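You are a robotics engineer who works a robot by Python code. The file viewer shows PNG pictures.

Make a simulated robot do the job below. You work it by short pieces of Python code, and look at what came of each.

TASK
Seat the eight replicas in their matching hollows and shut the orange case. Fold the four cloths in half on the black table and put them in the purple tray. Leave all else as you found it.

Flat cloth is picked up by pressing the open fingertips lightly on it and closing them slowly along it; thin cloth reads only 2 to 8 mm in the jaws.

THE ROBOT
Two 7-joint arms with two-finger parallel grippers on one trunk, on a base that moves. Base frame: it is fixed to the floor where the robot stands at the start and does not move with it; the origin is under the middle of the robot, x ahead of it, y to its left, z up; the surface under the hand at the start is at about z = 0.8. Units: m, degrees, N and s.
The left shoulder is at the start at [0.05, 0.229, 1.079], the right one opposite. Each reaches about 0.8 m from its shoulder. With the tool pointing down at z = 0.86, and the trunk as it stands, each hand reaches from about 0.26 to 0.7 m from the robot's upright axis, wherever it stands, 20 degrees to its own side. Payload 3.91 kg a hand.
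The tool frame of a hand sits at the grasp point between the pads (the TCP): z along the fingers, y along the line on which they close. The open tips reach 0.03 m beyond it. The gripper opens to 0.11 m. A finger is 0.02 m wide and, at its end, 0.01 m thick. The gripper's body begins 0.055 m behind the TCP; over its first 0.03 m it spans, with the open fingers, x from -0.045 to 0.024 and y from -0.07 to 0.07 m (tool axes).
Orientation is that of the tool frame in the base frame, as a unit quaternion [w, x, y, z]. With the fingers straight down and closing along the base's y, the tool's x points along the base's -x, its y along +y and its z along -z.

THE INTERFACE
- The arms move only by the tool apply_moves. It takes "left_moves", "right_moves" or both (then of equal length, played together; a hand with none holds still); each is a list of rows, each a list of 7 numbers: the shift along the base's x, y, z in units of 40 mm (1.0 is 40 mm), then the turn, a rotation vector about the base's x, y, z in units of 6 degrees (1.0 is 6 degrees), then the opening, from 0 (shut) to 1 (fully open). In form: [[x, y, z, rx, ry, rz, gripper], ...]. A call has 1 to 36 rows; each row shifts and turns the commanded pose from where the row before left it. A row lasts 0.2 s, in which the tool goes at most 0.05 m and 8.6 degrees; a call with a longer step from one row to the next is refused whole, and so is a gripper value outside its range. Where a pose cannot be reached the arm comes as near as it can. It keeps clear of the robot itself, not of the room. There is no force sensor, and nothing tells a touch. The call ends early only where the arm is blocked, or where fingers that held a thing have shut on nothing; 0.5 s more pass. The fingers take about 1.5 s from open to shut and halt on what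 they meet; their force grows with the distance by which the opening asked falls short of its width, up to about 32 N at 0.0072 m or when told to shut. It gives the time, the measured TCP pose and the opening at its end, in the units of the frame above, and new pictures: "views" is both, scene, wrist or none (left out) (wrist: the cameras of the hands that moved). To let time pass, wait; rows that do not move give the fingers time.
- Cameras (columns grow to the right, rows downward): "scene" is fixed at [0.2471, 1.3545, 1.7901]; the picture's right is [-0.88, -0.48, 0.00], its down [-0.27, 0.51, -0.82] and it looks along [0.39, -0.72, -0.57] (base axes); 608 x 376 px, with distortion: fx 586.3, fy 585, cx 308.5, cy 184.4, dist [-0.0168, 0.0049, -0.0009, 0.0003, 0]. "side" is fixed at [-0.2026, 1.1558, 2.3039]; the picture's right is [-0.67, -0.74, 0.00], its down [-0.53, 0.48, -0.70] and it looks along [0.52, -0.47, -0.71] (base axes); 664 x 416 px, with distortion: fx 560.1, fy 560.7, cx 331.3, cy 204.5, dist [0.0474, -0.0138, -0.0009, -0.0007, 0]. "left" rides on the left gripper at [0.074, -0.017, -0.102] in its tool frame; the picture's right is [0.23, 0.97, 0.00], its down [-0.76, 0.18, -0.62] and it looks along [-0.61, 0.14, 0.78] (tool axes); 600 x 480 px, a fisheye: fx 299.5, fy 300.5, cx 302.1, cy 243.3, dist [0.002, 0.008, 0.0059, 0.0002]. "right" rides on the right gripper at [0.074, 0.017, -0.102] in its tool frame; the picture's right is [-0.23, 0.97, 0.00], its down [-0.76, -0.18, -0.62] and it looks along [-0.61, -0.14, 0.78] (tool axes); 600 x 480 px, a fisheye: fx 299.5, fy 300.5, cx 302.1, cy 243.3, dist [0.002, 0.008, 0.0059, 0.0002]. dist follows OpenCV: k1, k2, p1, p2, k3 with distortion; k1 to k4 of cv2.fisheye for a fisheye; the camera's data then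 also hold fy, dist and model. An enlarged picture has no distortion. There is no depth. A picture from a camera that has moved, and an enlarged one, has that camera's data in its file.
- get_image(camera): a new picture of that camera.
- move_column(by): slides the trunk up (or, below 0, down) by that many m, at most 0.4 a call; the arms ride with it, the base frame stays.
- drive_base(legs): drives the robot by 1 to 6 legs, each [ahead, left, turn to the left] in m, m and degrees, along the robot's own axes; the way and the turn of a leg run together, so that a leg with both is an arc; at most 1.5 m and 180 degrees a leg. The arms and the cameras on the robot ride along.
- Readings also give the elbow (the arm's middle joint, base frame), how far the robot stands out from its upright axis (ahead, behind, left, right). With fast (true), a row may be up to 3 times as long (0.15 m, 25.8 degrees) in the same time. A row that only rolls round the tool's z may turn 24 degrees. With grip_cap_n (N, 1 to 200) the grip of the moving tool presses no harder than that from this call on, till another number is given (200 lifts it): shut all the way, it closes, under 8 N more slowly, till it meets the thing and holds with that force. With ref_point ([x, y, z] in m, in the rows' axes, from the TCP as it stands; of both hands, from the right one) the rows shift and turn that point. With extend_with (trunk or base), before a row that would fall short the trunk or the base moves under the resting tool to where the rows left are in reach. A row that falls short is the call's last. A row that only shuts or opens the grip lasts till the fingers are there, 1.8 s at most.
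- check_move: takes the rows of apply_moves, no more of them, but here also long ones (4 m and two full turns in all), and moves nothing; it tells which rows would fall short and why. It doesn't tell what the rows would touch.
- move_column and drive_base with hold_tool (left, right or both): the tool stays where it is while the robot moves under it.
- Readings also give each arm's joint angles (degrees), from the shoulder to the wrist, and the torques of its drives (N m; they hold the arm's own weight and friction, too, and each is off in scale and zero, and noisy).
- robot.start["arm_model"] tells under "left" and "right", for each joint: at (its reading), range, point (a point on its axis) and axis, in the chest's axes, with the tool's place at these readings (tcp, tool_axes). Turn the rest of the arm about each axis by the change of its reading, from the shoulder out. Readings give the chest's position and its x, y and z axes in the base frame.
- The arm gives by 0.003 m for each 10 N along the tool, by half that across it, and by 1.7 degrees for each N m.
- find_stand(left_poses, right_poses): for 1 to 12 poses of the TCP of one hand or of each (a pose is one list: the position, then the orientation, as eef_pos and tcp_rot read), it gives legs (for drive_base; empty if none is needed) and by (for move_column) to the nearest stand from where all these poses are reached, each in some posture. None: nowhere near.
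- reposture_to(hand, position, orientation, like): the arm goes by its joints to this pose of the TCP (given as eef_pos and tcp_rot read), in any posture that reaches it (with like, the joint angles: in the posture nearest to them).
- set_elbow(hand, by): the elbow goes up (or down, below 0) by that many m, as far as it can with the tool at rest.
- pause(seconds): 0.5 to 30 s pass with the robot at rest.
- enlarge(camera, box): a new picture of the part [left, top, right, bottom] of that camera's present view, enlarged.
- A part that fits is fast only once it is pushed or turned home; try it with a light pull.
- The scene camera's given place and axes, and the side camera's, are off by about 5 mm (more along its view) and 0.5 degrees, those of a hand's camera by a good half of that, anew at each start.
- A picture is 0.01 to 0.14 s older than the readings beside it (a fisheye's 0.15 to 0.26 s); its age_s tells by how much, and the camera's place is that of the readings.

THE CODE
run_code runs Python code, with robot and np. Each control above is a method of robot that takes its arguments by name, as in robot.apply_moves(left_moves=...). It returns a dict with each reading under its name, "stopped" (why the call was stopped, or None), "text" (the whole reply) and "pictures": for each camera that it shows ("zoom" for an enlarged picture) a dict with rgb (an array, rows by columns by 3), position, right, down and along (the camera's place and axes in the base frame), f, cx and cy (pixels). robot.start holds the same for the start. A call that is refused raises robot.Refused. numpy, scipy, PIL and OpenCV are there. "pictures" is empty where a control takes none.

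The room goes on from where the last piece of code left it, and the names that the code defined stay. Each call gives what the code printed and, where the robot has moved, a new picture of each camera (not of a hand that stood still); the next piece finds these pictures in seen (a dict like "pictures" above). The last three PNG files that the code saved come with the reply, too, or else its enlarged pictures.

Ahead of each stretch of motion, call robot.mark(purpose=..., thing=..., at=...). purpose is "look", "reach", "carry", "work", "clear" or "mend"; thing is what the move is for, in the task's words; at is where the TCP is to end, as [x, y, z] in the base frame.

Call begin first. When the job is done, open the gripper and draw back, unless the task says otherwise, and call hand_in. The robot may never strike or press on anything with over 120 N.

Request:
begin()

```text
The code runs in /workdir/runs/start0.
time_s: 0.0
left_eef_pos: [0.3235, 0.269, 0.9889]
left_tcp_rot: [0.001, -0.003, 1.0, 0.003]
left_opening: 0.1099
left_joint angles: [-22.7, 119.7, 35.6, 130.2, -63.3, 79.9, -127.0]
left_joint torques: [5.88, 5.78, 5.07, -2.64, 0.02, -0.03, -0.02]
left_elbow: [0.1279, 0.4931, 1.2229]
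right_eef_pos: [0.4616, -0.1397, 0.9501]
right_tcp_rot: [0.001, 0.003, 1.0, -0.002]
right_opening: 0.1099
right_joint angles: [93.8, 36.2, -83.9, 99.3, -85.8, 97.9, -116.1]
right_joint torques: [13.16, 0.2, 6.11, -0.66, -0.03, 0.01, -0.07]
right_elbow: [0.311, -0.3958, 1.098]
trunk travel left (down, up): [-0.299, 0.204]
robot x, y, heading: [-0.0014, 0.0004, 0.1]
stands out: [0.51, 0.3, 0.57, 0.46]
chest position: [0.0001, 0.0001, 1.0789]
chest axes: [[1.0, 0.0, 0.0], [0.0, 1.0, 0.0], [0.0, 0.0, 1.0]]
at 0 s; pictures: scene, right, left, side
```

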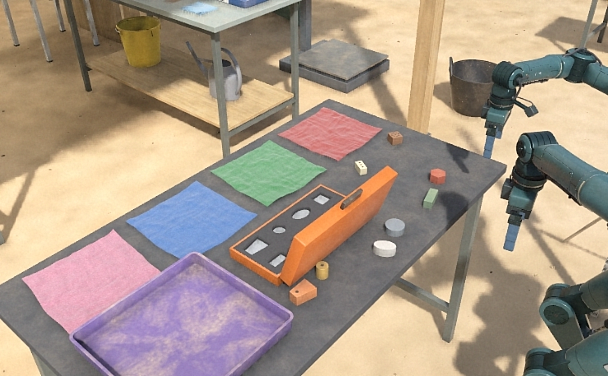

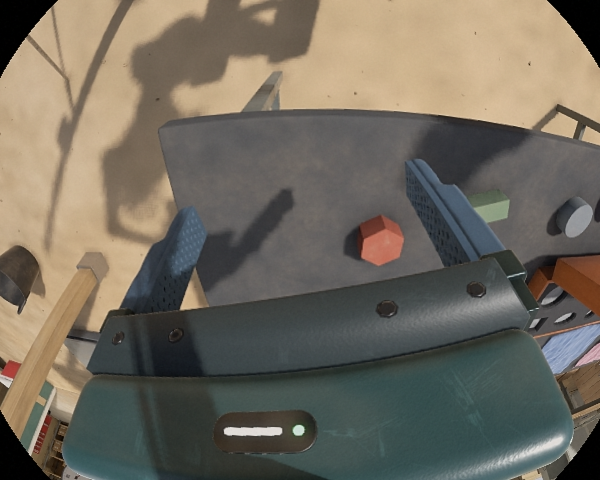

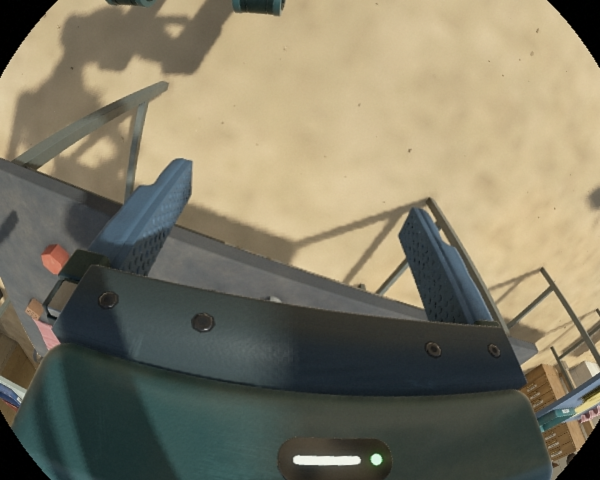

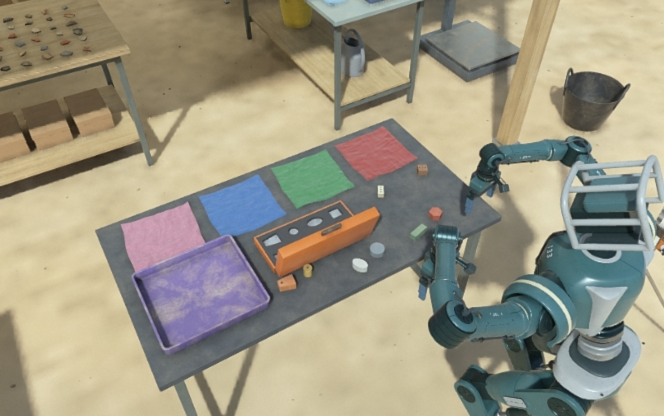

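```python
import numpy as np, cv2
from PIL import Image
print(robot.start.keys())
for k,v in robot.start.items():
    if k not in('pictures','text'): print(k,v)
for c,p in robot.start['pictures'].items():
    print(c,{k:(v if k!='rgb' else v.shape) for k,v in p.items()})
r=robot.enlarge(camera='scene',box=[210,130,460,320])
print({k:(v if k!='rgb' else v.shape) for k,v in r['pictures']['zoom'].items()})
Z1=r['pictures']['zoom']
r=robot.enlarge(camera='side',box=[240,150,460,310])
Z2=r['pictures']['zoom']
print({k:(v if k!='rgb' else v.shape) for k,v in r['pictures']['zoom'].items()})
```

```text
dict_keys(['stopped', 'text', 'time_s', 'left_eef_pos', 'left_tcp_rot', 'left_opening', 'left_joint angles', 'left_joint torques', 'left_elbow', 'right_eef_pos', 'right_tcp_rot', 'right_opening', 'right_joint angles', 'right_joint torques', 'right_elbow', 'trunk travel left (down, up)', 'robot x, y, heading', 'stands out', 'chest position', 'chest axes', 'pictures', 'arm_model'])
stopped None
time_s 0.0
left_eef_pos [0.3235, 0.269, 0.9889]
left_tcp_rot [0.001, -0.003, 1.0, 0.003]
left_opening 0.1099
left_joint angles [-22.7, 119.7, 35.6, 130.2, -63.3, 79.9, -127.0]
left_joint torques [5.88, 5.78, 5.07, -2.64, 0.02, -0.03, -0.02]
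left_elbow [0.1279, 0.4931, 1.2229]
right_eef_pos [0.4616, -0.1397, 0.9501]
right_tcp_rot [0.001, 0.003, 1.0, -0.002]
right_opening 0.1099
right_joint angles [93.8, 36.2, -83.9, 99.3, -85.8, 97.9, -116.1]
right_joint torques [13.16, 0.2, 6.11, -0.66, -0.03, 0.01, -0.07]
right_elbow [0.311, -0.3958, 1.098]
trunk travel left (down, up) [-0.299, 0.204]
robot x, y, heading [-0.0014, 0.0004, 0.1]
stands out [0.51, 0.3, 0.57, 0.46]
chest position [0.0001, 0.0001, 1.0789]
chest axes [[1.0, 0.0, 0.0], [0.0, 1.0, 0.0], [0.0, 0.0, 1.0]]
arm_model {'left': {'at': [-22.74, 119.67, 35.6, 130.22, -63.31, 79.9, -126.96], 'range': [[-66.0, 170.0], [-23.0, 147.0], [-147.0, 147.0], [2.0, 144.0], [-164.0, 164.0], [-115.0, 115.0], [-172.0, 172.0]], 'point': [[0.05, 0.1646, 0.0], [0.05, 0.229, 0.0], [0.0678, 0.3098, 0.0425], [0.1282, 0.4926, 0.1446], [0.2008, 0.4271, 0.1364], [0.3229, 0.2678, 0.1], [0.323, 0.2681, 0.045]], 'axis': [[0.0, -1.0, 0.0], [0.9223, 0.0, -0.3866], [-0.1914, -0.8689, -0.4566], [0.2639, 0.4025, -0.8766], [-0.5983, 0.7811, 0.1786], [0.7945, 0.6073, 0.0057], [-0.0025, -0.0061, 1.0]], 'slides': [False, False, False, False, False, False, False], 'tcp': [0.3233, 0.269, -0.09], 'tool_axes': [[-1.0, -0.0076, -0.0025], [-0.0076, 1.0, 0.0061], [0.0025, 0.0061, -1.0]]}, 'right': {'at': [93.8, 36.21, -83.89, 99.31, -85.78, 97.88, -116.12], 'range': [[-66.0, 170.0], [-23.0, 147.0], [-147.0, 147.0], [2.0, 144.0], [-164.0, 164.0], [-115.0, 115.0], [-172.0, 172.0]], 'point': [[0.05, -0.1646, 0.0], [0.05, -0.229, 0.0], [0.1249, -0.2839, 0.005], [0.3111, -0.3961, 0.0195], [0.3713, -0.32, 0.0339], [0.4613, -0.139, 0.0614], [0.4614, -0.1392, 0.0064]], 'axis': [[0.0, -1.0, 0.0], [0.0663, 0.0, -0.9978], [0.8051, -0.5908, 0.0535], [-0.1287, -0.0859, 0.988], [0.4412, 0.8873, 0.1347], [-0.8952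, 0.4457, -0.0035], [0.002, -0.0037, -1.0]], 'slides': [False, False, False, False, False, False, False], 'tcp': [0.4617, -0.1397, -0.1286], 'tool_axes': [[-1.0, 0.006, -0.002], [0.006, 1.0, -0.0037], [0.002, -0.0037, -1.0]]}}
scene {'position': array([0.2471, 1.3545, 1.7901]), 'right': array([-0.8791, -0.4765,  0.    ]), 'down': array([-0.2739,  0.5053, -0.8183]), 'along': array([ 0.39  , -0.7194, -0.5748]), 'f': 586.3, 'cx': 308.5, 'cy': 184.4, 'fy': 585.0, 'dist': array([-0.0168,  0.0049, -0.0009,  0.0003,  0.    ]), 'model': 'radial', 'age_s': 0.014, 'rgb': (376, 608, 3)}
right {'position': array([ 0.3887, -0.1216,  1.0528]), 'right': array([ 0.2326,  0.9726, -0.0024]), 'down': array([ 0.7594, -0.1801,  0.6253]), 'along': array([ 0.6077, -0.1472, -0.7804]), 'f': 299.5, 'cx': 302.1, 'cy': 243.3, 'fy': 300.5, 'dist': array([0.002 , 0.008 , 0.0059, 0.0002]), 'model': 'fisheye', 'age_s': 0.215, 'rgb': (480, 600, 3)}
left {'position': array([0.2494, 0.2505, 1.0905]), 'right': array([-0.2351,  0.972 ,  0.0059]), 'down': array([0.7587, 0.1796, 0.6262]), 'along': array([ 0.6075,  0.1517, -0.7797]), 'f': 299.5, 'cx': 302.1, 'cy': 243.3, 'fy': 300.5, 'dist': array([0.002 , 0.008 , 0.0059, 0.0002]), 'model': 'fisheye', 'age_s': 0.219, 'rgb': (480, 600, 3)}
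side {'position': array([-0.2026,  1.1558,  2.3039]), 'right': array([-0.6749, -0.7379,  0.    ]), 'down': array([-0.5259,  0.4809, -0.7015]), 'along': array([ 0.5177, -0.4734, -0.7126]), 'f': 560.1, 'cx': 331.3, 'cy': 204.5, 'fy': 560.7, 'dist': array([ 0.0474, -0.0138, -0.0009, -0.0007,  0.    ]), 'model': 'radial', 'age_s': 0.039, 'rgb': (416, 664, 3)}
{'position': array([0.2471, 1.3545, 1.7901]), 'right': array([-0.8791, -0.4765,  0.    ]), 'down': array([-0.2739,  0.5053, -0.8183]), 'along': array([ 0.39  , -0.7194, -0.5748]), 'f': 1160.0, 'cx': 251.4, 'cy': 107.8, 'age_s': 0.014, 'rgb': (378, 608, 3)}
{'position': array([-0.2026,  1.1558,  2.3039]), 'right': array([-0.6749, -0.7379,  0.    ]), 'down': array([-0.5259,  0.4809, -0.7015]), 'along': array([ 0.5177, -0.4734, -0.7126]), 'f': 1455.9, 'cx': 283.5, 'cy': 141.2, 'age_s': 0.039, 'rgb': (415, 664, 3)}
at 0 s; pictures: 002_zoom.png, 003_zoom.png
```

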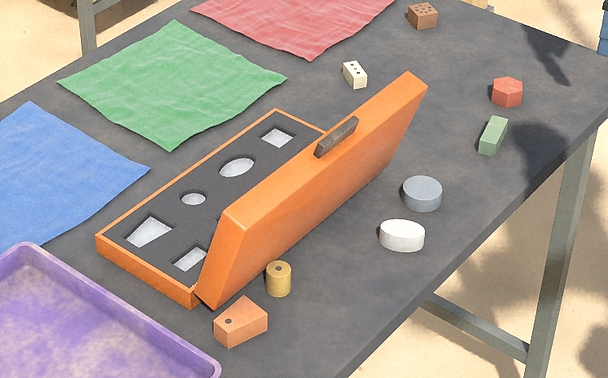

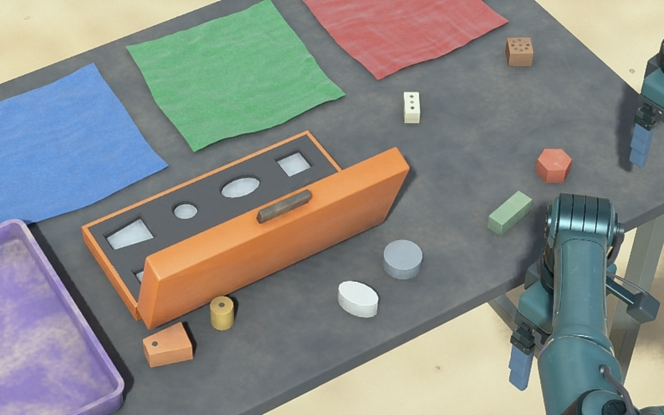

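```python
import numpy as np, cv2, pickle
from PIL import Image, ImageDraw
from scipy.spatial.transform import Rotation as Rot
def camR(p): return np.stack([p['right'],p['down'],p['along']]).astype(float)
def proj(p,P):
    P=np.atleast_2d(np.asarray(P,float))
    c=(P-np.asarray(p['position']))@camR(p).T
    fx=p['f'];fy=p.get('fy',fx)
    m=p.get('model',None)
    if m=='fisheye':
        r=np.hypot(c[:,0],c[:,1]);th=np.arctan2(r,c[:,2]);k=p['dist']
        td=th*(1+k[0]*th**2+k[1]*th**4+k[2]*th**6+k[3]*th**8)
        s=td/np.maximum(r,1e-9);x=c[:,0]*s;y=c[:,1]*s
    else:
        x=c[:,0]/c[:,2];y=c[:,1]/c[:,2]
        if m=='radial':
            k1,k2,p1,p2,k3=p['dist'];r2=x*x+y*y;q=1+k1*r2+k2*r2**2+k3*r2**3
            x,y=x*q+2*p1*x*y+p2*(r2+2*x*x), y*q+p1*(r2+2*y*y)+2*p2*x*y
    return np.stack([p['cx']+fx*x,p['cy']+fy*y],1)
def ray(p,uv):
    uv=np.atleast_2d(np.asarray(uv,float))
    fx=p['f'];fy=p.get('fy',fx);m=p.get('model',None)
    x=(uv[:,0]-p['cx'])/fx;y=(uv[:,1]-p['cy'])/fy
    if m=='fisheye':
        td=np.hypot(x,y);th=td.copy();k=p['dist']
        for i in range(20): th=td/(1+k[0]*th**2+k[1]*th**4+k[2]*th**6+k[3]*th**8)
        s=np.sin(th)/np.maximum(td,1e-9);d=np.stack([x*s,y*s,np.cos(th)],1)
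    else:
        if m=='radial':
            k1,k2,p1,p2,k3=p['dist'];x0,y0=x.copy(),y.copy()
            for i in range(20):
                r2=x*x+y*y;q=1+k1*r2+k2*r2**2+k3*r2**3
                x,y=(x0-2*p1*x*y-p2*(r2+2*x*x))/q,(y0-p1*(r2+2*y*y)-2*p2*x*y)/q
        d=np.stack([x,y,np.ones_like(x)],1)
    d=d@camR(p);return d/np.linalg.norm(d,axis=1,keepdims=True)
def onz(p,uv,z):
    d=ray(p,uv);o=np.asarray(p['position']);return o+d*((z-o[2])/d[:,2])[:,None]
def tri(*obs):
    A=np.zeros((3,3));b=np.zeros(3);L=[]
    for p,uv in obs:
        d=ray(p,uv)[0];o=np.asarray(p['position']);M=np.eye(3)-np.outer(d,d);A+=M;b+=M@o;L.append((M,o))
    X=np.linalg.solve(A,b);return X,max(np.linalg.norm(M@(X-o)) for M,o in L)
def ortho(p,x0,x1,y0,y1,z,res,grid=0.05,name=None):
    # picture: up = +x, left = +y
    W=int(round((y1-y0)/res));H=int(round((x1-x0)/res))
    ys=y1-(np.arange(W)+.5)*res;xs=x1-(np.arange(H)+.5)*res
    Y,X=np.meshgrid(ys,xs);P=np.stack([X.ravel(),Y.ravel(),np.full(X.size,z)],1)
    uv=proj(p,P).astype(np.float32)
    im=cv2.remap(np.ascontiguousarray(p['rgb']),uv[:,0].reshape(H,W),uv[:,1].reshape(H,W),cv2.INTER_CUBIC)
    if grid:
        im=im.copy()
        for x in np.arange(np.ceil(x0/grid)*grid,x1,grid):
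            r=int((x1-x)/res);cv2.line(im,(0,r),(8,r),(255,255,0),1);cv2.putText(im,'%.2f'%x,(9,r+4),0,.35,(255,255,0),1)
            for y in np.arange(np.ceil(y0/grid)*grid,y1,grid):
                c=int((y1-y)/res);cv2.circle(im,(c,r),1,(255,255,0),-1)
        for y in np.arange(np.ceil(y0/grid)*grid,y1,grid):
            c=int((y1-y)/res);cv2.line(im,(c,0),(c,8),(255,255,0),1);cv2.putText(im,'%.2f'%y,(c-14,20),0,.35,(255,255,0),1)
    if name: Image.fromarray(im).save(name)
    return im
np.set_printoptions(precision=4,suppress=True,linewidth=150)
S0=robot.start['pictures']
for n,a,b in [('tbl c1',(330,99),(393,119)),('tbl c2',(506,166),(501,216)),('red a',(324,107),(384,126)),('red b',(381,129),(418,160)),('green',(269,140),(324,149)),('blue',(197,181),(257,174)),('pink',(113,229),(187,202)),('pink2',(22,278),(121,223))]:
    print(n,tri((S0['scene'],a),(S0['side'],b)))
for n,a,b in [('case c1',(276,108),(308,131)),('case c2',(96,236),(82,227)),('lid1',(410,71),(397,147)),('lid2',(224,209),(147,256)),('lid1b',(428,86),(410,169)),('yel',(279,265),(222,305)),('trap',(229,321),(154,344)),('hex',(507,85),(554,158)),('brown',(423,9),(519,45))]:
    print(n,tri((Z1,a),(Z2,b)))
ortho(S0['side'],0.3,1.4,-0.5,1.3,0.8,0.0016,0.1,'o_side.png')
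ortho(S0['scene'],0.3,1.4,-0.5,1.3,0.8,0.0016,0.1,'o_scene.png')
```

```text
tbl c1 (array([ 1.1098, -0.4127,  0.7938]), np.float64(0.005702366780799857))
tbl c2 (array([ 0.4311, -0.2755,  0.7896]), np.float64(0.0021742601095675754))
red a (array([ 1.1015, -0.3469,  0.7932]), np.float64(0.00508020932294389))
red b (array([ 0.8496, -0.2826,  0.7991]), np.float64(0.008317531174259053))
green (array([ 1.1457, -0.0348,  0.8074]), np.float64(0.001728116943228143))
blue (array([1.2135, 0.2613, 0.8028]), np.float64(0.001073603411888642))
pink (array([1.2646, 0.5517, 0.807 ]), np.float64(0.003360356645770426))
pink2 (array([1.3546, 0.7784, 0.7822]), np.float64(0.0011989667520924373))
case c1 (array([0.8678, 0.131 , 0.8237]), np.float64(0.0029322882986159175))
case c2 (array([0.9427, 0.4794, 0.8181]), np.float64(0.0016748340385023402))
lid1 (array([0.6555, 0.1767, 0.9813]), np.float64(0.0018362711185226856))
lid2 (array([0.7299, 0.5234, 0.9799]), np.float64(0.0019431107434656298))
lid1b (array([0.6266, 0.1827, 0.9696]), np.float64(0.0034890726236136795))
yel (array([0.7068, 0.4325, 0.8326]), np.float64(0.003596210178628834))
trap (array([0.7212, 0.5322, 0.8228]), np.float64(0.0015040900557348527))
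hex (array([ 0.5949, -0.091 ,  0.8205]), np.float64(0.0022510008714670166))
brown (array([ 0.7843, -0.2316,  0.8261]), np.float64(0.0030780086303720273))
at 0 s; pictures: o_side.png, o_scene.png
```

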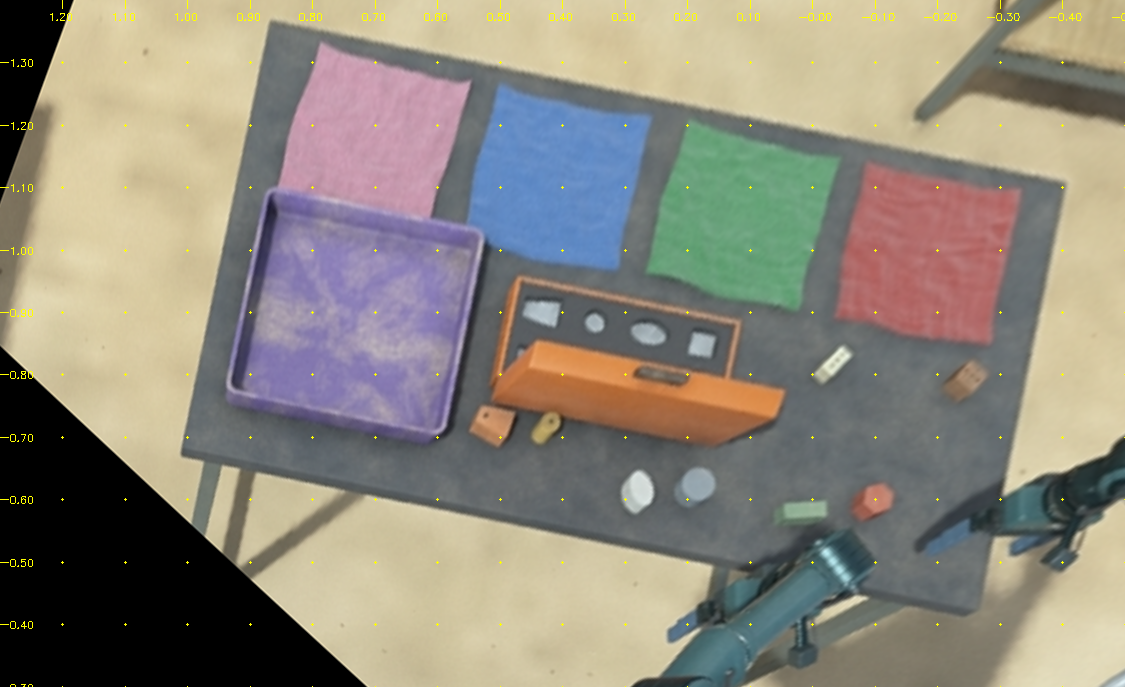

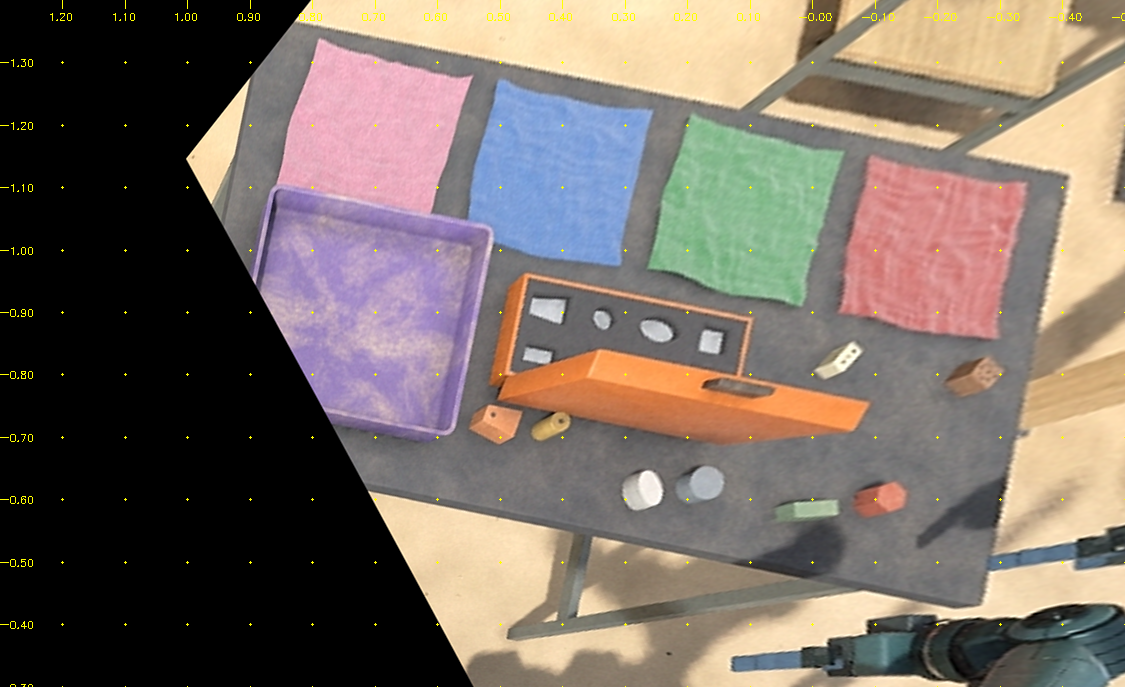

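```python
def zoom(cam,box):
    return robot.enlarge(camera=cam,box=box)['pictures']['zoom']
ortho(S0['side'],-0.8,3.2,-2.0,2.2,0.0,0.004,0.5,'o_floor.png')
ortho(S0['scene'],-0.8,3.2,-2.6,1.6,0.0,0.004,0.5,'o_floor2.png')
z=zoom('side',[400,200,664,416]);Image.fromarray(z['rgb']).save('rob.png')
```

```text
at 0 s; pictures: o_floor.png, o_floor2.png, rob.png
```

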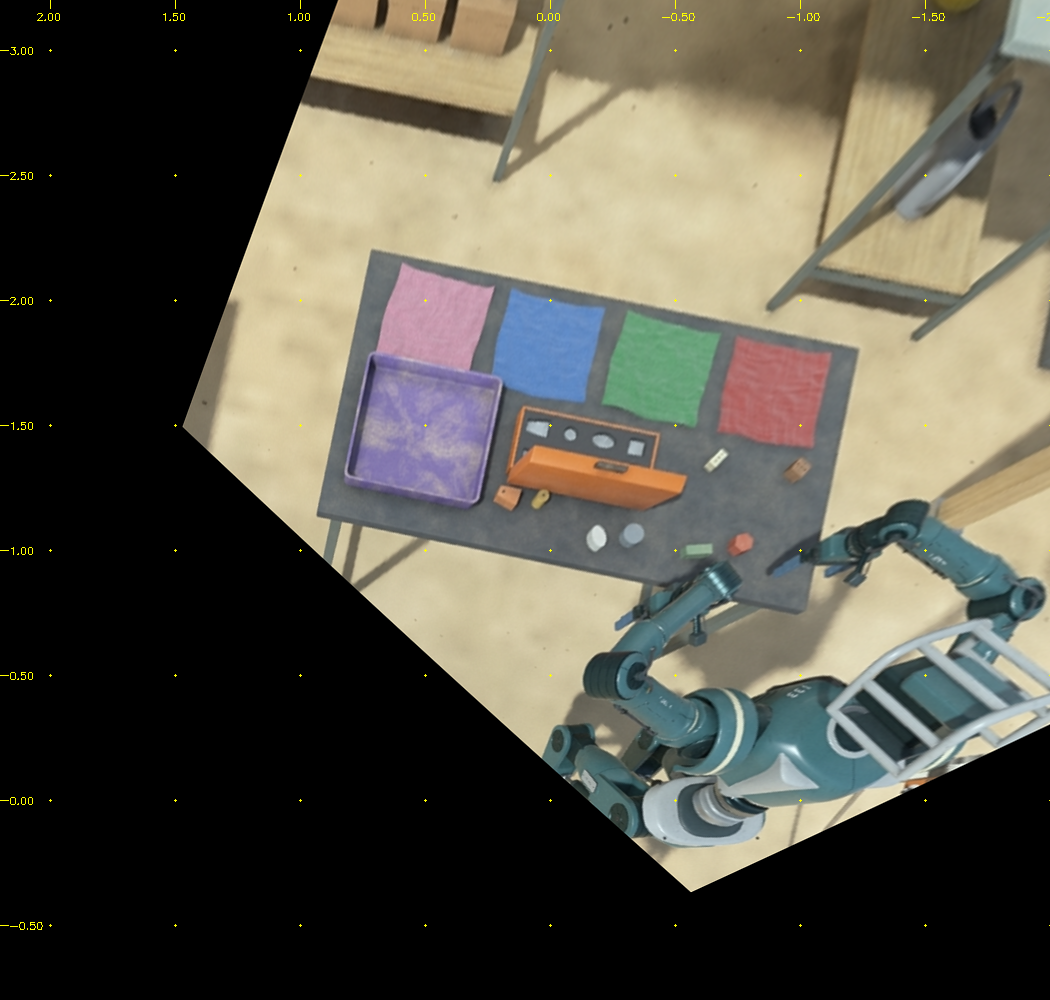

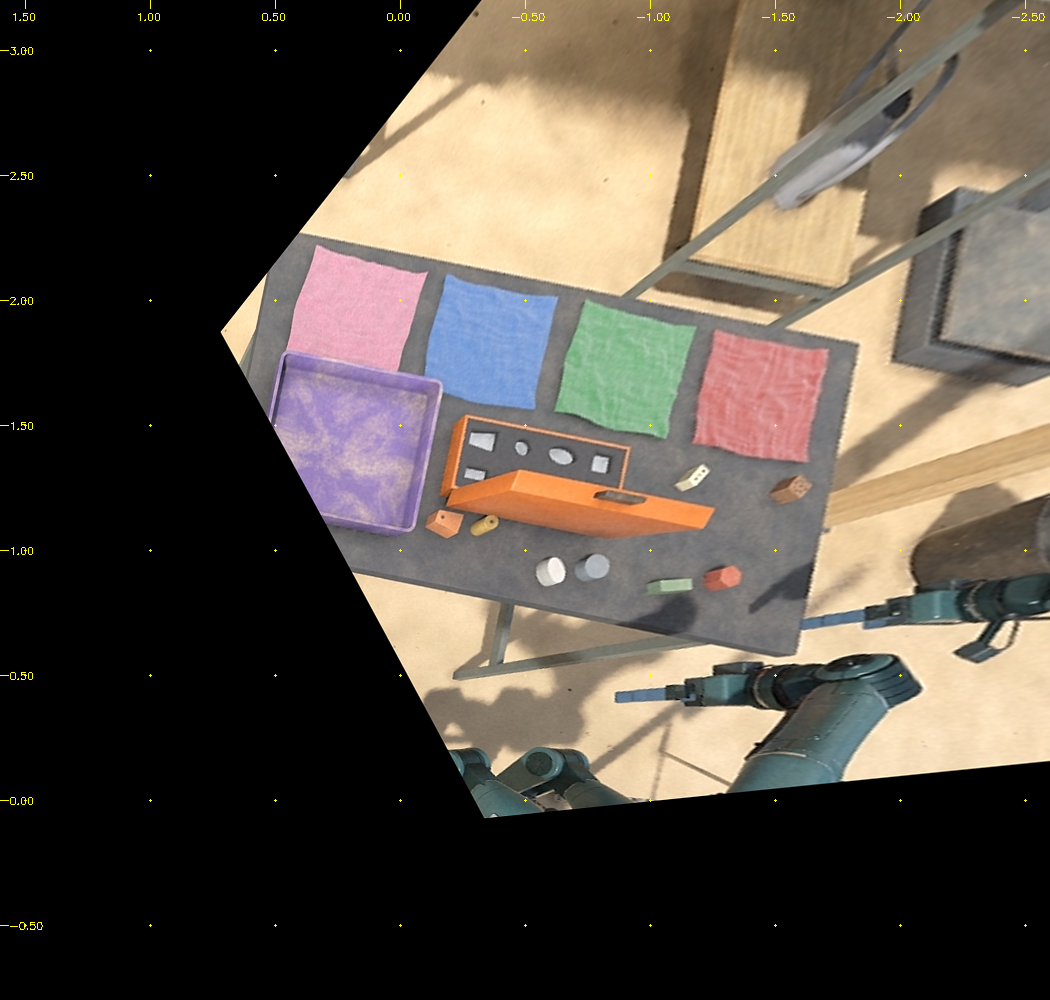

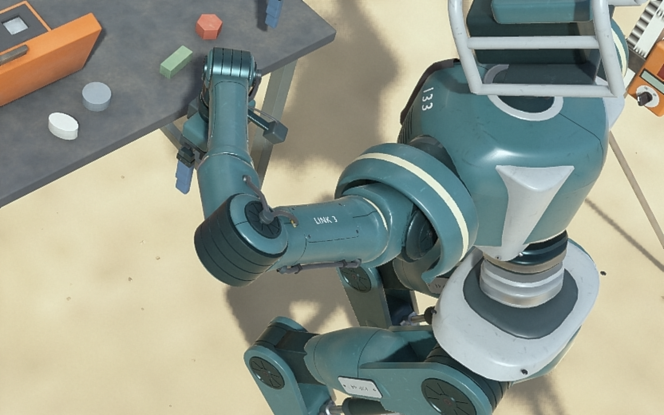

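```python
A1=zoom('scene',[225,180,345,290]);A2=zoom('side',[250,195,360,295])
A3=zoom('scene',[488,270,608,376])
for n,a in (('a1',A1),('a2',A2),('a3',A3)): Image.fromarray(a['rgb']).resize((a['rgb'].shape[1]*2,a['rgb'].shape[0]*2),Image.BICUBIC).save(n+'.png'); print(a['f'],a['rgb'].shape)
```

```text
2005.8 (378, 608, 3)
2328.9 (415, 664, 3)
2063.0 (378, 608, 3)
at 0 s; pictures: a1.png, a2.png, a3.png
```

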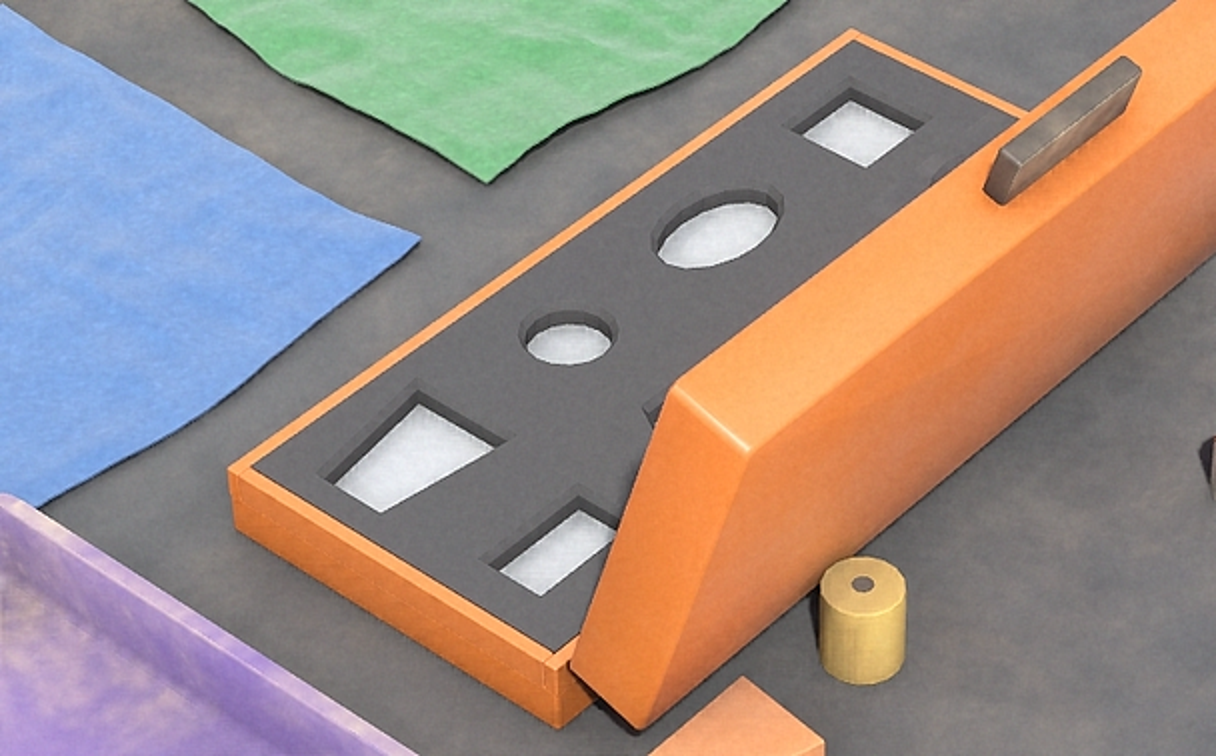

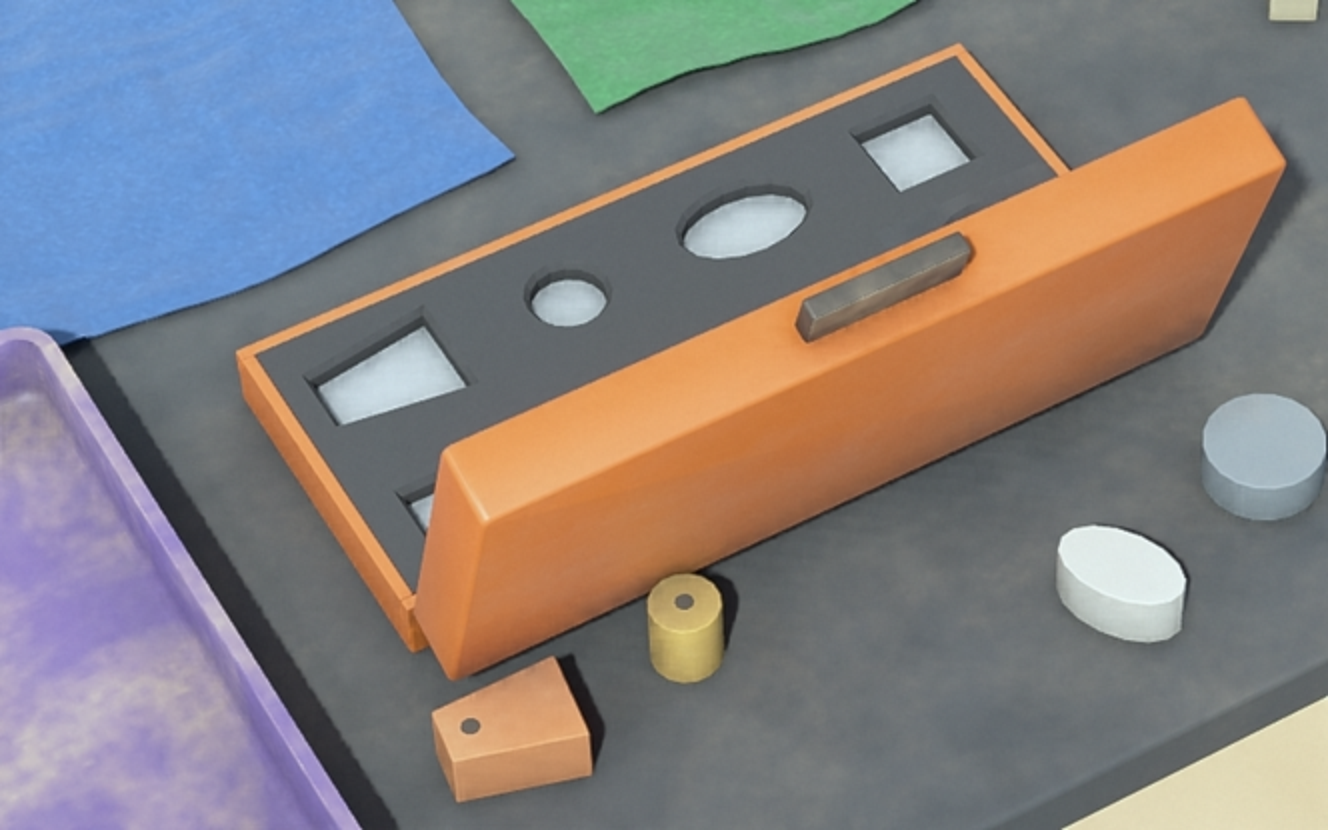

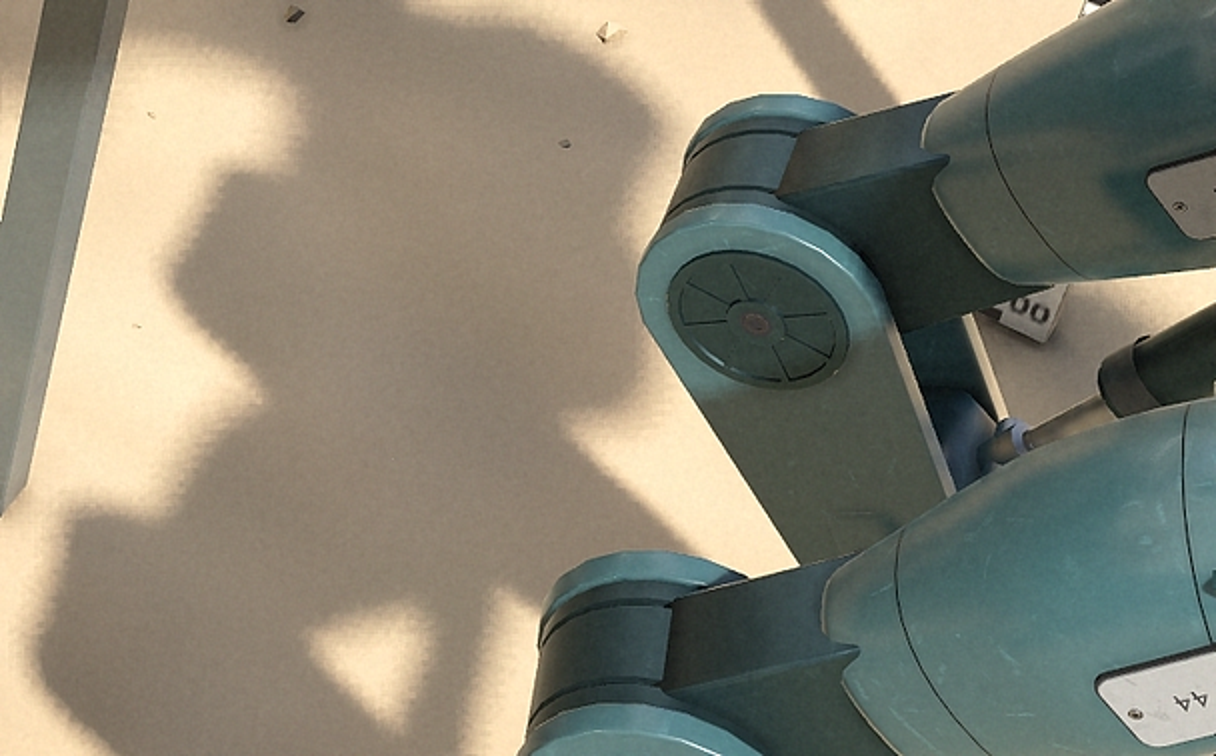

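```python
h=lambda p,k=2:(np.array(p,float)+.5)/k-.5
pairs={'c_farR':((855,29),(960,43)),'c_farL':((228,468),(236,352)),'c_nearL':((557,673),(409,610)),'c_nearL_bot':((559,728),(413,652)),'c_farL_bot':((234,528),(243,396)),
'sq_floor':((853,100),(930,114)),'tr_floor':((421,404),(424,326)),'lidL':((676,381),(443,448)),'lidL2':((749,452),(486,521)),'lidbot':((639,731),(455,681)),
'yel':((862,583),(684,601)),'trapc':((743,676),(554,656)),'green':((487,182),(598,112)),'blue':((420,238),(515,156)),'hnd1':((1000,150),(801,300)),'hnd2':((1141,68),(971,248))}
T3={}
for n,(a,b) in pairs.items():
    T3[n],e=tri((A1,h(a)),(A2,h(b)));print(n,T3[n],round(e,4))
B1=zoom('scene',[340,120,460,200]);B2=zoom('side',[360,155,460,245])
B3=zoom('scene',[280,205,420,315])
for n,a in (('a1',B1),('a2',B2),('a3',B3)): Image.fromarray(a['rgb']).resize((a['rgb'].shape[1]*2,a['rgb'].shape[0]*2),Image.BICUBIC).save(n+'.png'); print(a['f'],a['rgb'].shape)
```

```text
c_farR [0.8678 0.1314 0.8254] 0.0024
c_farL [0.9429 0.4805 0.8208] 0.0025
c_nearL [0.7863 0.511  0.8177] 0.0016
c_nearL_bot [0.7855 0.5119 0.7923] 0.0019
c_farL_bot [0.9437 0.4797 0.7908] 0.0023
sq_floor [0.8508 0.1655 0.8163] 0.0025
tr_floor [0.9066 0.4085 0.8124] 0.0022
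lidL [0.7281 0.526  0.9824] 0.0018
lidL2 [0.7008 0.5289 0.9669] 0.0017
lidbot [0.7503 0.5168 0.8118] 0.0021
yel [0.71   0.4303 0.8268] 0.0021
trapc [0.7287 0.4829 0.8186] 0.0019
green [0.9694 0.2605 0.794 ] 0.003
blue [0.9725 0.3063 0.7953] 0.0031
hnd1 [0.6832 0.3885 0.9976] 0.0018
hnd2 [0.6621 0.3209 0.9947] 0.0026
2759.1 (378, 608, 3)
2586.6 (415, 664, 3)
2002.9 (378, 608, 3)
at 0 s; pictures: a1.png, a2.png, a3.png
```

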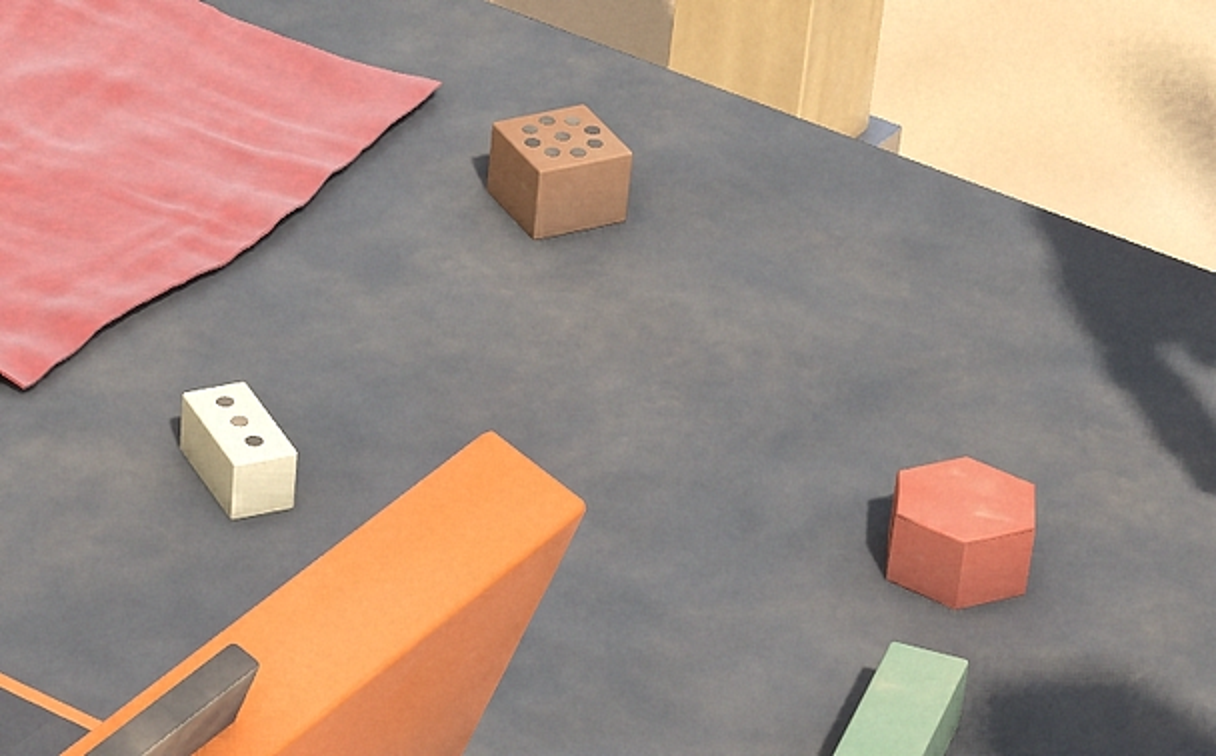

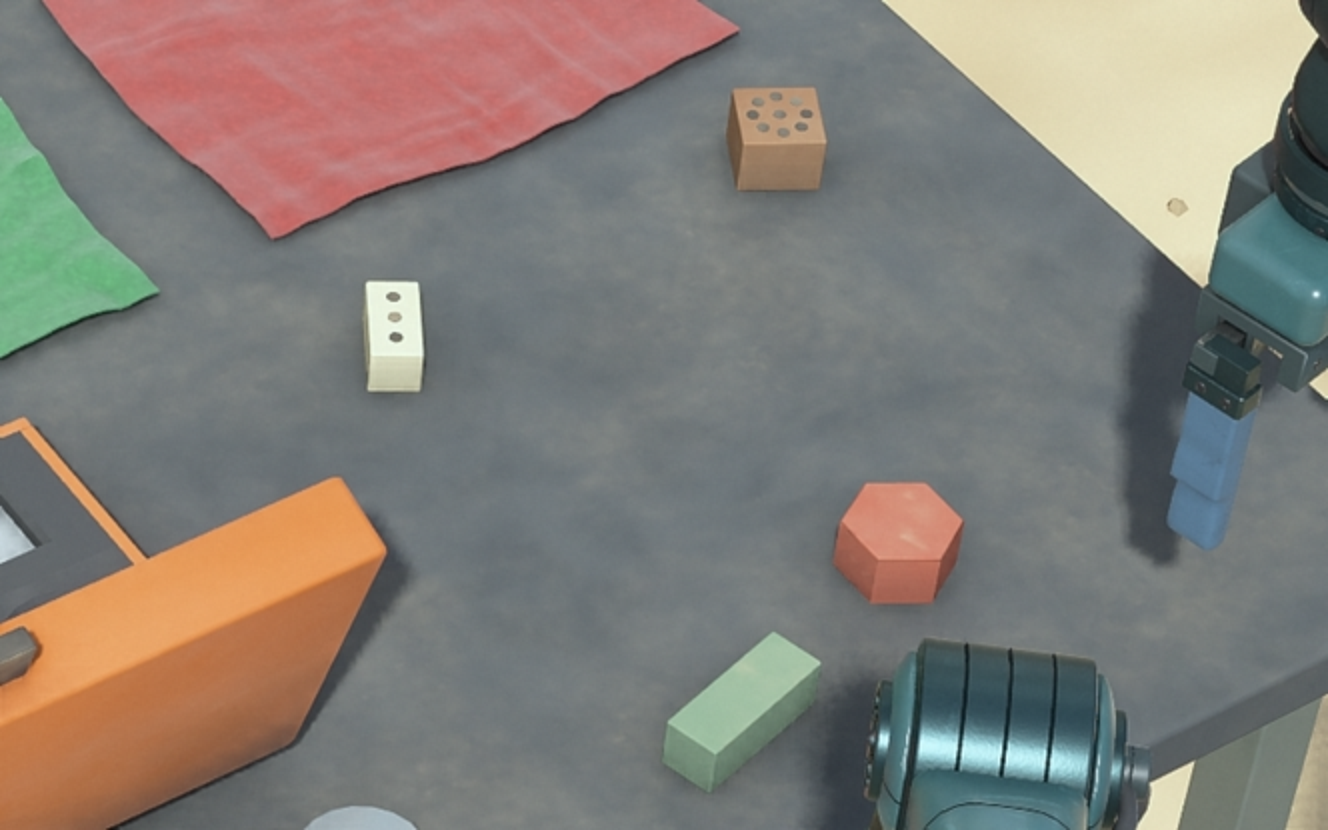

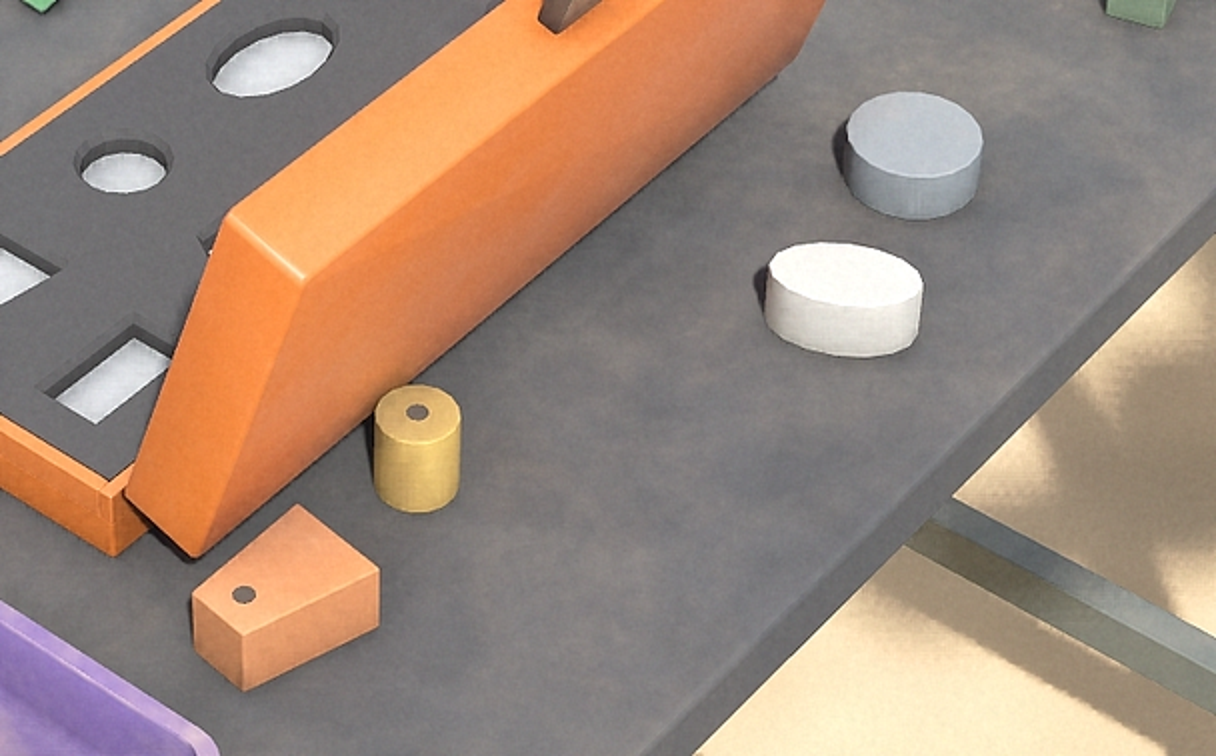

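```python
RB=z
print('knee',tri((A3,h((755,322))),(RB,(358,283))))
d=ray(RB,[(452,405),(268,373),(432,312),(400,140)]);o=RB['position']
for dd,y in zip(d,(0.2,0.2,0.05,0.05)): print(o+dd*(y-o[1])/dd[1])
obs={
'br0':[(B1,(494,122)),(B2,(733,88))],'br1':[(B1,(584,104)),(B2,(817,87))],'br2':[(B1,(632,153)),(B2,(827,142))],'br3':[(B1,(540,171)),(B2,(742,143))],'br3b':[(B1,(535,238)),(B2,(737,190))],'br2b':[(B1,(626,220)),(B2,(820,189))],
'do0':[(B1,(182,392)),(B2,(366,281))],'do1':[(B1,(244,381)),(B2,(419,281))],'do2':[(B1,(297,453)),(B2,(424,356))],'do3':[(B1,(233,465)),(B2,(370,356))],'do3b':[(B1,(231,519)),(B2,(367,391))],'do2b':[(B1,(294,508)),(B2,(420,391))],
'hx0':[(B1,(899,471)),(B2,(866,483))],'hx1':[(B1,(967,456)),(B2,(927,483))],'hx2':[(B1,(1035,485)),(B2,(964,521))],'hx3':[(B1,(1035,528)),(B2,(939,560))],'hx4':[(B1,(965,543)),(B2,(876,560))],'hx5':[(B1,(896,514)),(B2,(840,521))],'hx4b':[(B1,(957,609)),(B2,(871,603))],'hx3b':[(B1,(1026,594)),(B2,(932,603))],
'gr0':[(B1,(892,641)),(B2,(773,631))],'gr1':[(B1,(968,659)),(B2,(821,662))],
'tp0':[(B3,(296,504)),(A2,(554,656))],'tp1':[(B3,(379,569)),(A2,(588,733))],'tp2':[(B3,(244,635)),(A2,(455,760))],'tp3':[(B3,(192,594)),(A2,(432,712))],'tp2b':[(B3,(244,690)),(A2,(457,802))],'tp1b':[(B3,(378,625)),(A2,(591,775))],
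'ov':[(B3,(845,274)),(A2,(1122,565))],'gy':[(B3,(915,134)),(A2,(1264,441))],
'lidR':[(B1,(489,429)),(B2,(338,476))],'lidR2':[(B1,(587,505)),(B2,(387,551))],'redc':[(B1,(441,82)),(B2,(739,31))],'redd':[(B1,(25,388)),(B2,(274,238))]}
TH=np.radians(-11.3);U=np.array([np.cos(TH),np.sin(TH),0]);V=np.array([-np.sin(TH),np.cos(TH),0]);O=np.array([0.431,-0.2755,0]);RT=np.stack([U,V,[0,0,1]],1)
toT=lambda P:(np.asarray(P)-O)@RT
toB=lambda P:np.asarray(P)@RT.T+O
for n,ob in obs.items():
    T3[n],e=tri(*[(p,h(a)) for p,a in ob])
for n,P in T3.items(): print(n,P,toT(P))
```

```text
knee (array([ 0.1603, -0.1101,  0.4056]), np.float64(0.009773032078316337))
[-0.1253  0.2     0.76  ]
[0.1467 0.2    0.4497]
[-0.0156  0.05    0.7025]
[0.1371 0.05   1.011 ]
c_farR [0.8678 0.1314 0.8254] [0.3485 0.4846 0.8254]
c_farL [0.9429 0.4805 0.8208] [0.3538 0.8416 0.8208]
c_nearL [0.7863 0.511  0.8177] [0.1943 0.8408 0.8177]
c_nearL_bot [0.7855 0.5119 0.7923] [0.1934 0.8417 0.7923]
c_farL_bot [0.9437 0.4797 0.7908] [0.3548 0.841  0.7908]
sq_floor [0.8508 0.1655 0.8163] [0.3253 0.5147 0.8163]
tr_floor [0.9066 0.4085 0.8124] [0.3323 0.7639 0.8124]
lidL [0.7281 0.526  0.9824] [0.1342 0.8442 0.9824]
lidL2 [0.7008 0.5289 0.9669] [0.1069 0.8416 0.9669]
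lidbot [0.7503 0.5168 0.8118] [0.1578 0.8395 0.8118]
yel [0.71   0.4303 0.8268] [0.1353 0.7468 0.8268]
trapc [0.7287 0.4829 0.8186] [0.1434 0.802  0.8186]
green [0.9694 0.2605 0.794 ] [0.423  0.6311 0.794 ]
blue [0.9725 0.3063 0.7953] [0.417  0.6766 0.7953]
hnd1 [0.6832 0.3885 0.9976] [0.1172 0.7005 0.9976]
hnd2 [0.6621 0.3209 0.9947] [0.1098 0.6301 0.9947]
br0 [ 0.81   -0.2333  0.8242] [0.3634 0.1156 0.8242]
br1 [ 0.7877 -0.2629  0.8221] [0.3474 0.0823 0.8221]
br2 [ 0.7607 -0.2381  0.8229] [0.3159 0.1013 0.8229]
br3 [ 0.7832 -0.2088  0.8248] [0.3323 0.1344 0.8248]
br3b [ 0.7829 -0.2096  0.7975] [0.3321 0.1336 0.7975]
br2b [ 0.7601 -0.2378  0.7962] [0.3154 0.1014 0.7962]
do0 [ 0.8374 -0.0352  0.8167] [0.3514 0.3153 0.8167]
do1 [ 0.8231 -0.0524  0.8156] [0.3408 0.2956 0.8156]
do2 [ 0.7907 -0.0217  0.8156] [0.303  0.3194 0.8156]
do3 [ 0.8055 -0.0049  0.816 ] [0.3142 0.3388 0.816 ]
do3b [ 0.8052 -0.0047  0.7957] [0.3139 0.3389 0.7957]
do2b [ 0.7907 -0.0215  0.7948] [0.303  0.3195 0.7948]
hx0 [ 0.6166 -0.0952  0.8211] [0.1467 0.2131 0.8211]
hx1 [ 0.6001 -0.1132  0.8214] [0.1341 0.1923 0.8214]
hx2 [ 0.5763 -0.1075  0.8214] [0.1095 0.1932 0.8214]
hx3 [ 0.5686 -0.0828  0.8224] [0.0971 0.2159 0.8224]
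hx4 [ 0.5851 -0.0641  0.8227] [0.1097 0.2375 0.8227]
hx5 [ 0.6094 -0.071   0.8215] [0.1349 0.2355 0.8215]
hx4b [ 0.5849 -0.066   0.7967] [0.1098 0.2356 0.7967]
hx3b [ 0.5683 -0.0836  0.7971] [0.097  0.2151 0.7971]
gr0 [ 0.5891 -0.0079  0.8193] [0.1026 0.2934 0.8193]
gr1 [ 0.5656 -0.009   0.8198] [0.0798 0.2877 0.8198]
tp0 [0.7297 0.4823 0.8175] [0.1444 0.8016 0.8175]
tp1 [0.6896 0.4977 0.8196] [0.1021 0.8089 0.8196]
tp2 [0.716  0.5435 0.8172] [0.119  0.859  0.8172]
tp3 [0.7404 0.5357 0.8173] [0.1444 0.8561 0.8173]
tp2b [0.7149 0.5456 0.7931] [0.1175 0.8608 0.7931]
tp1b [0.6894 0.498  0.793 ] [0.1018 0.8092 0.793 ]
ov [0.6091 0.283  0.8189] [0.0652 0.5825 0.8189]
gy [0.6174 0.1919 0.8167] [0.0912 0.4949 0.8167]
lidR [0.6584 0.1762 0.9806] [0.1345 0.4875 0.9806]
lidR2 [0.6274 0.182  0.9696] [0.1029 0.4871 0.9696]
redc [ 0.8486 -0.284   0.8035] [0.4112 0.0735 0.8035]
redd [ 0.8963 -0.0411  0.7969] [0.4104 0.321  0.7969]
at 0 s; pictures: none, as the robot has not moved
```

```python
G1=zoom('scene',[470,120,590,260]);G2=zoom('scene',[460,50,580,165])
def quat2R(q): return Rot.from_quat([q[1],q[2],q[3],q[0]]).as_matrix()
def R2quat(R):
    q=Rot.from_matrix(R).as_quat();return [q[3],q[0],q[1],q[2]]
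def drawpts(p,pts,name,k=2,lines=()):
    im=cv2.resize(np.ascontiguousarray(p['rgb']),None,fx=k,fy=k,interpolation=cv2.INTER_CUBIC)
    if len(pts):
        for uv in proj(p,pts):
            cv2.circle(im,tuple(np.round((uv+.5)*k-.5).astype(int)),2,(255,0,255),-1)
    for L in lines:
        uv=(proj(p,L)+.5)*k-.5
        cv2.polylines(im,[np.round(uv*16).astype(np.int32)],False,(255,0,255),1,cv2.LINE_AA,4)
    Image.fromarray(im).save(name)
def boxl(x0,x1,y0,y1,z): return np.array([[x0,y0,z],[x1,y0,z],[x1,y1,z],[x0,y1,z],[x0,y0,z]])
for G,s,n in((G1,'left','a1.png'),(G2,'right','a2.png')):
    P=np.array(robot.start[s+'_eef_pos']);R=quat2R(robot.start[s+'_tcp_rot'])
    L=[boxl(-.045,.024,-.07,.07,z)@R.T+P for z in(-.055,-.085)]+[boxl(-.035,.035,-.035,.035,z)@R.T+P for z in(-.135,-.19)]
    pts=np.array([[0,0,0],[0,.055,.03],[0,-.055,.03],[.074,-.017 if s=='left' else .017,-.102]])@R.T+P
    drawpts(G,pts,n,2,L)
G3=zoom('side',[405,215,495,305])
s='left';P=np.array(robot.start[s+'_eef_pos']);R=quat2R(robot.start[s+'_tcp_rot'])
L=[boxl(-.045,.024,-.07,.07,z)@R.T+P for z in(-.055,-.085)]
drawpts(G3,np.array([[0,0,0],[0,.055,.03],[0,-.055,.03],[.074,-.017,-.102]])@R.T+P,'a3.png',2,L)
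```

```text
at 0 s; pictures: a1.png, a2.png, a3.png
```

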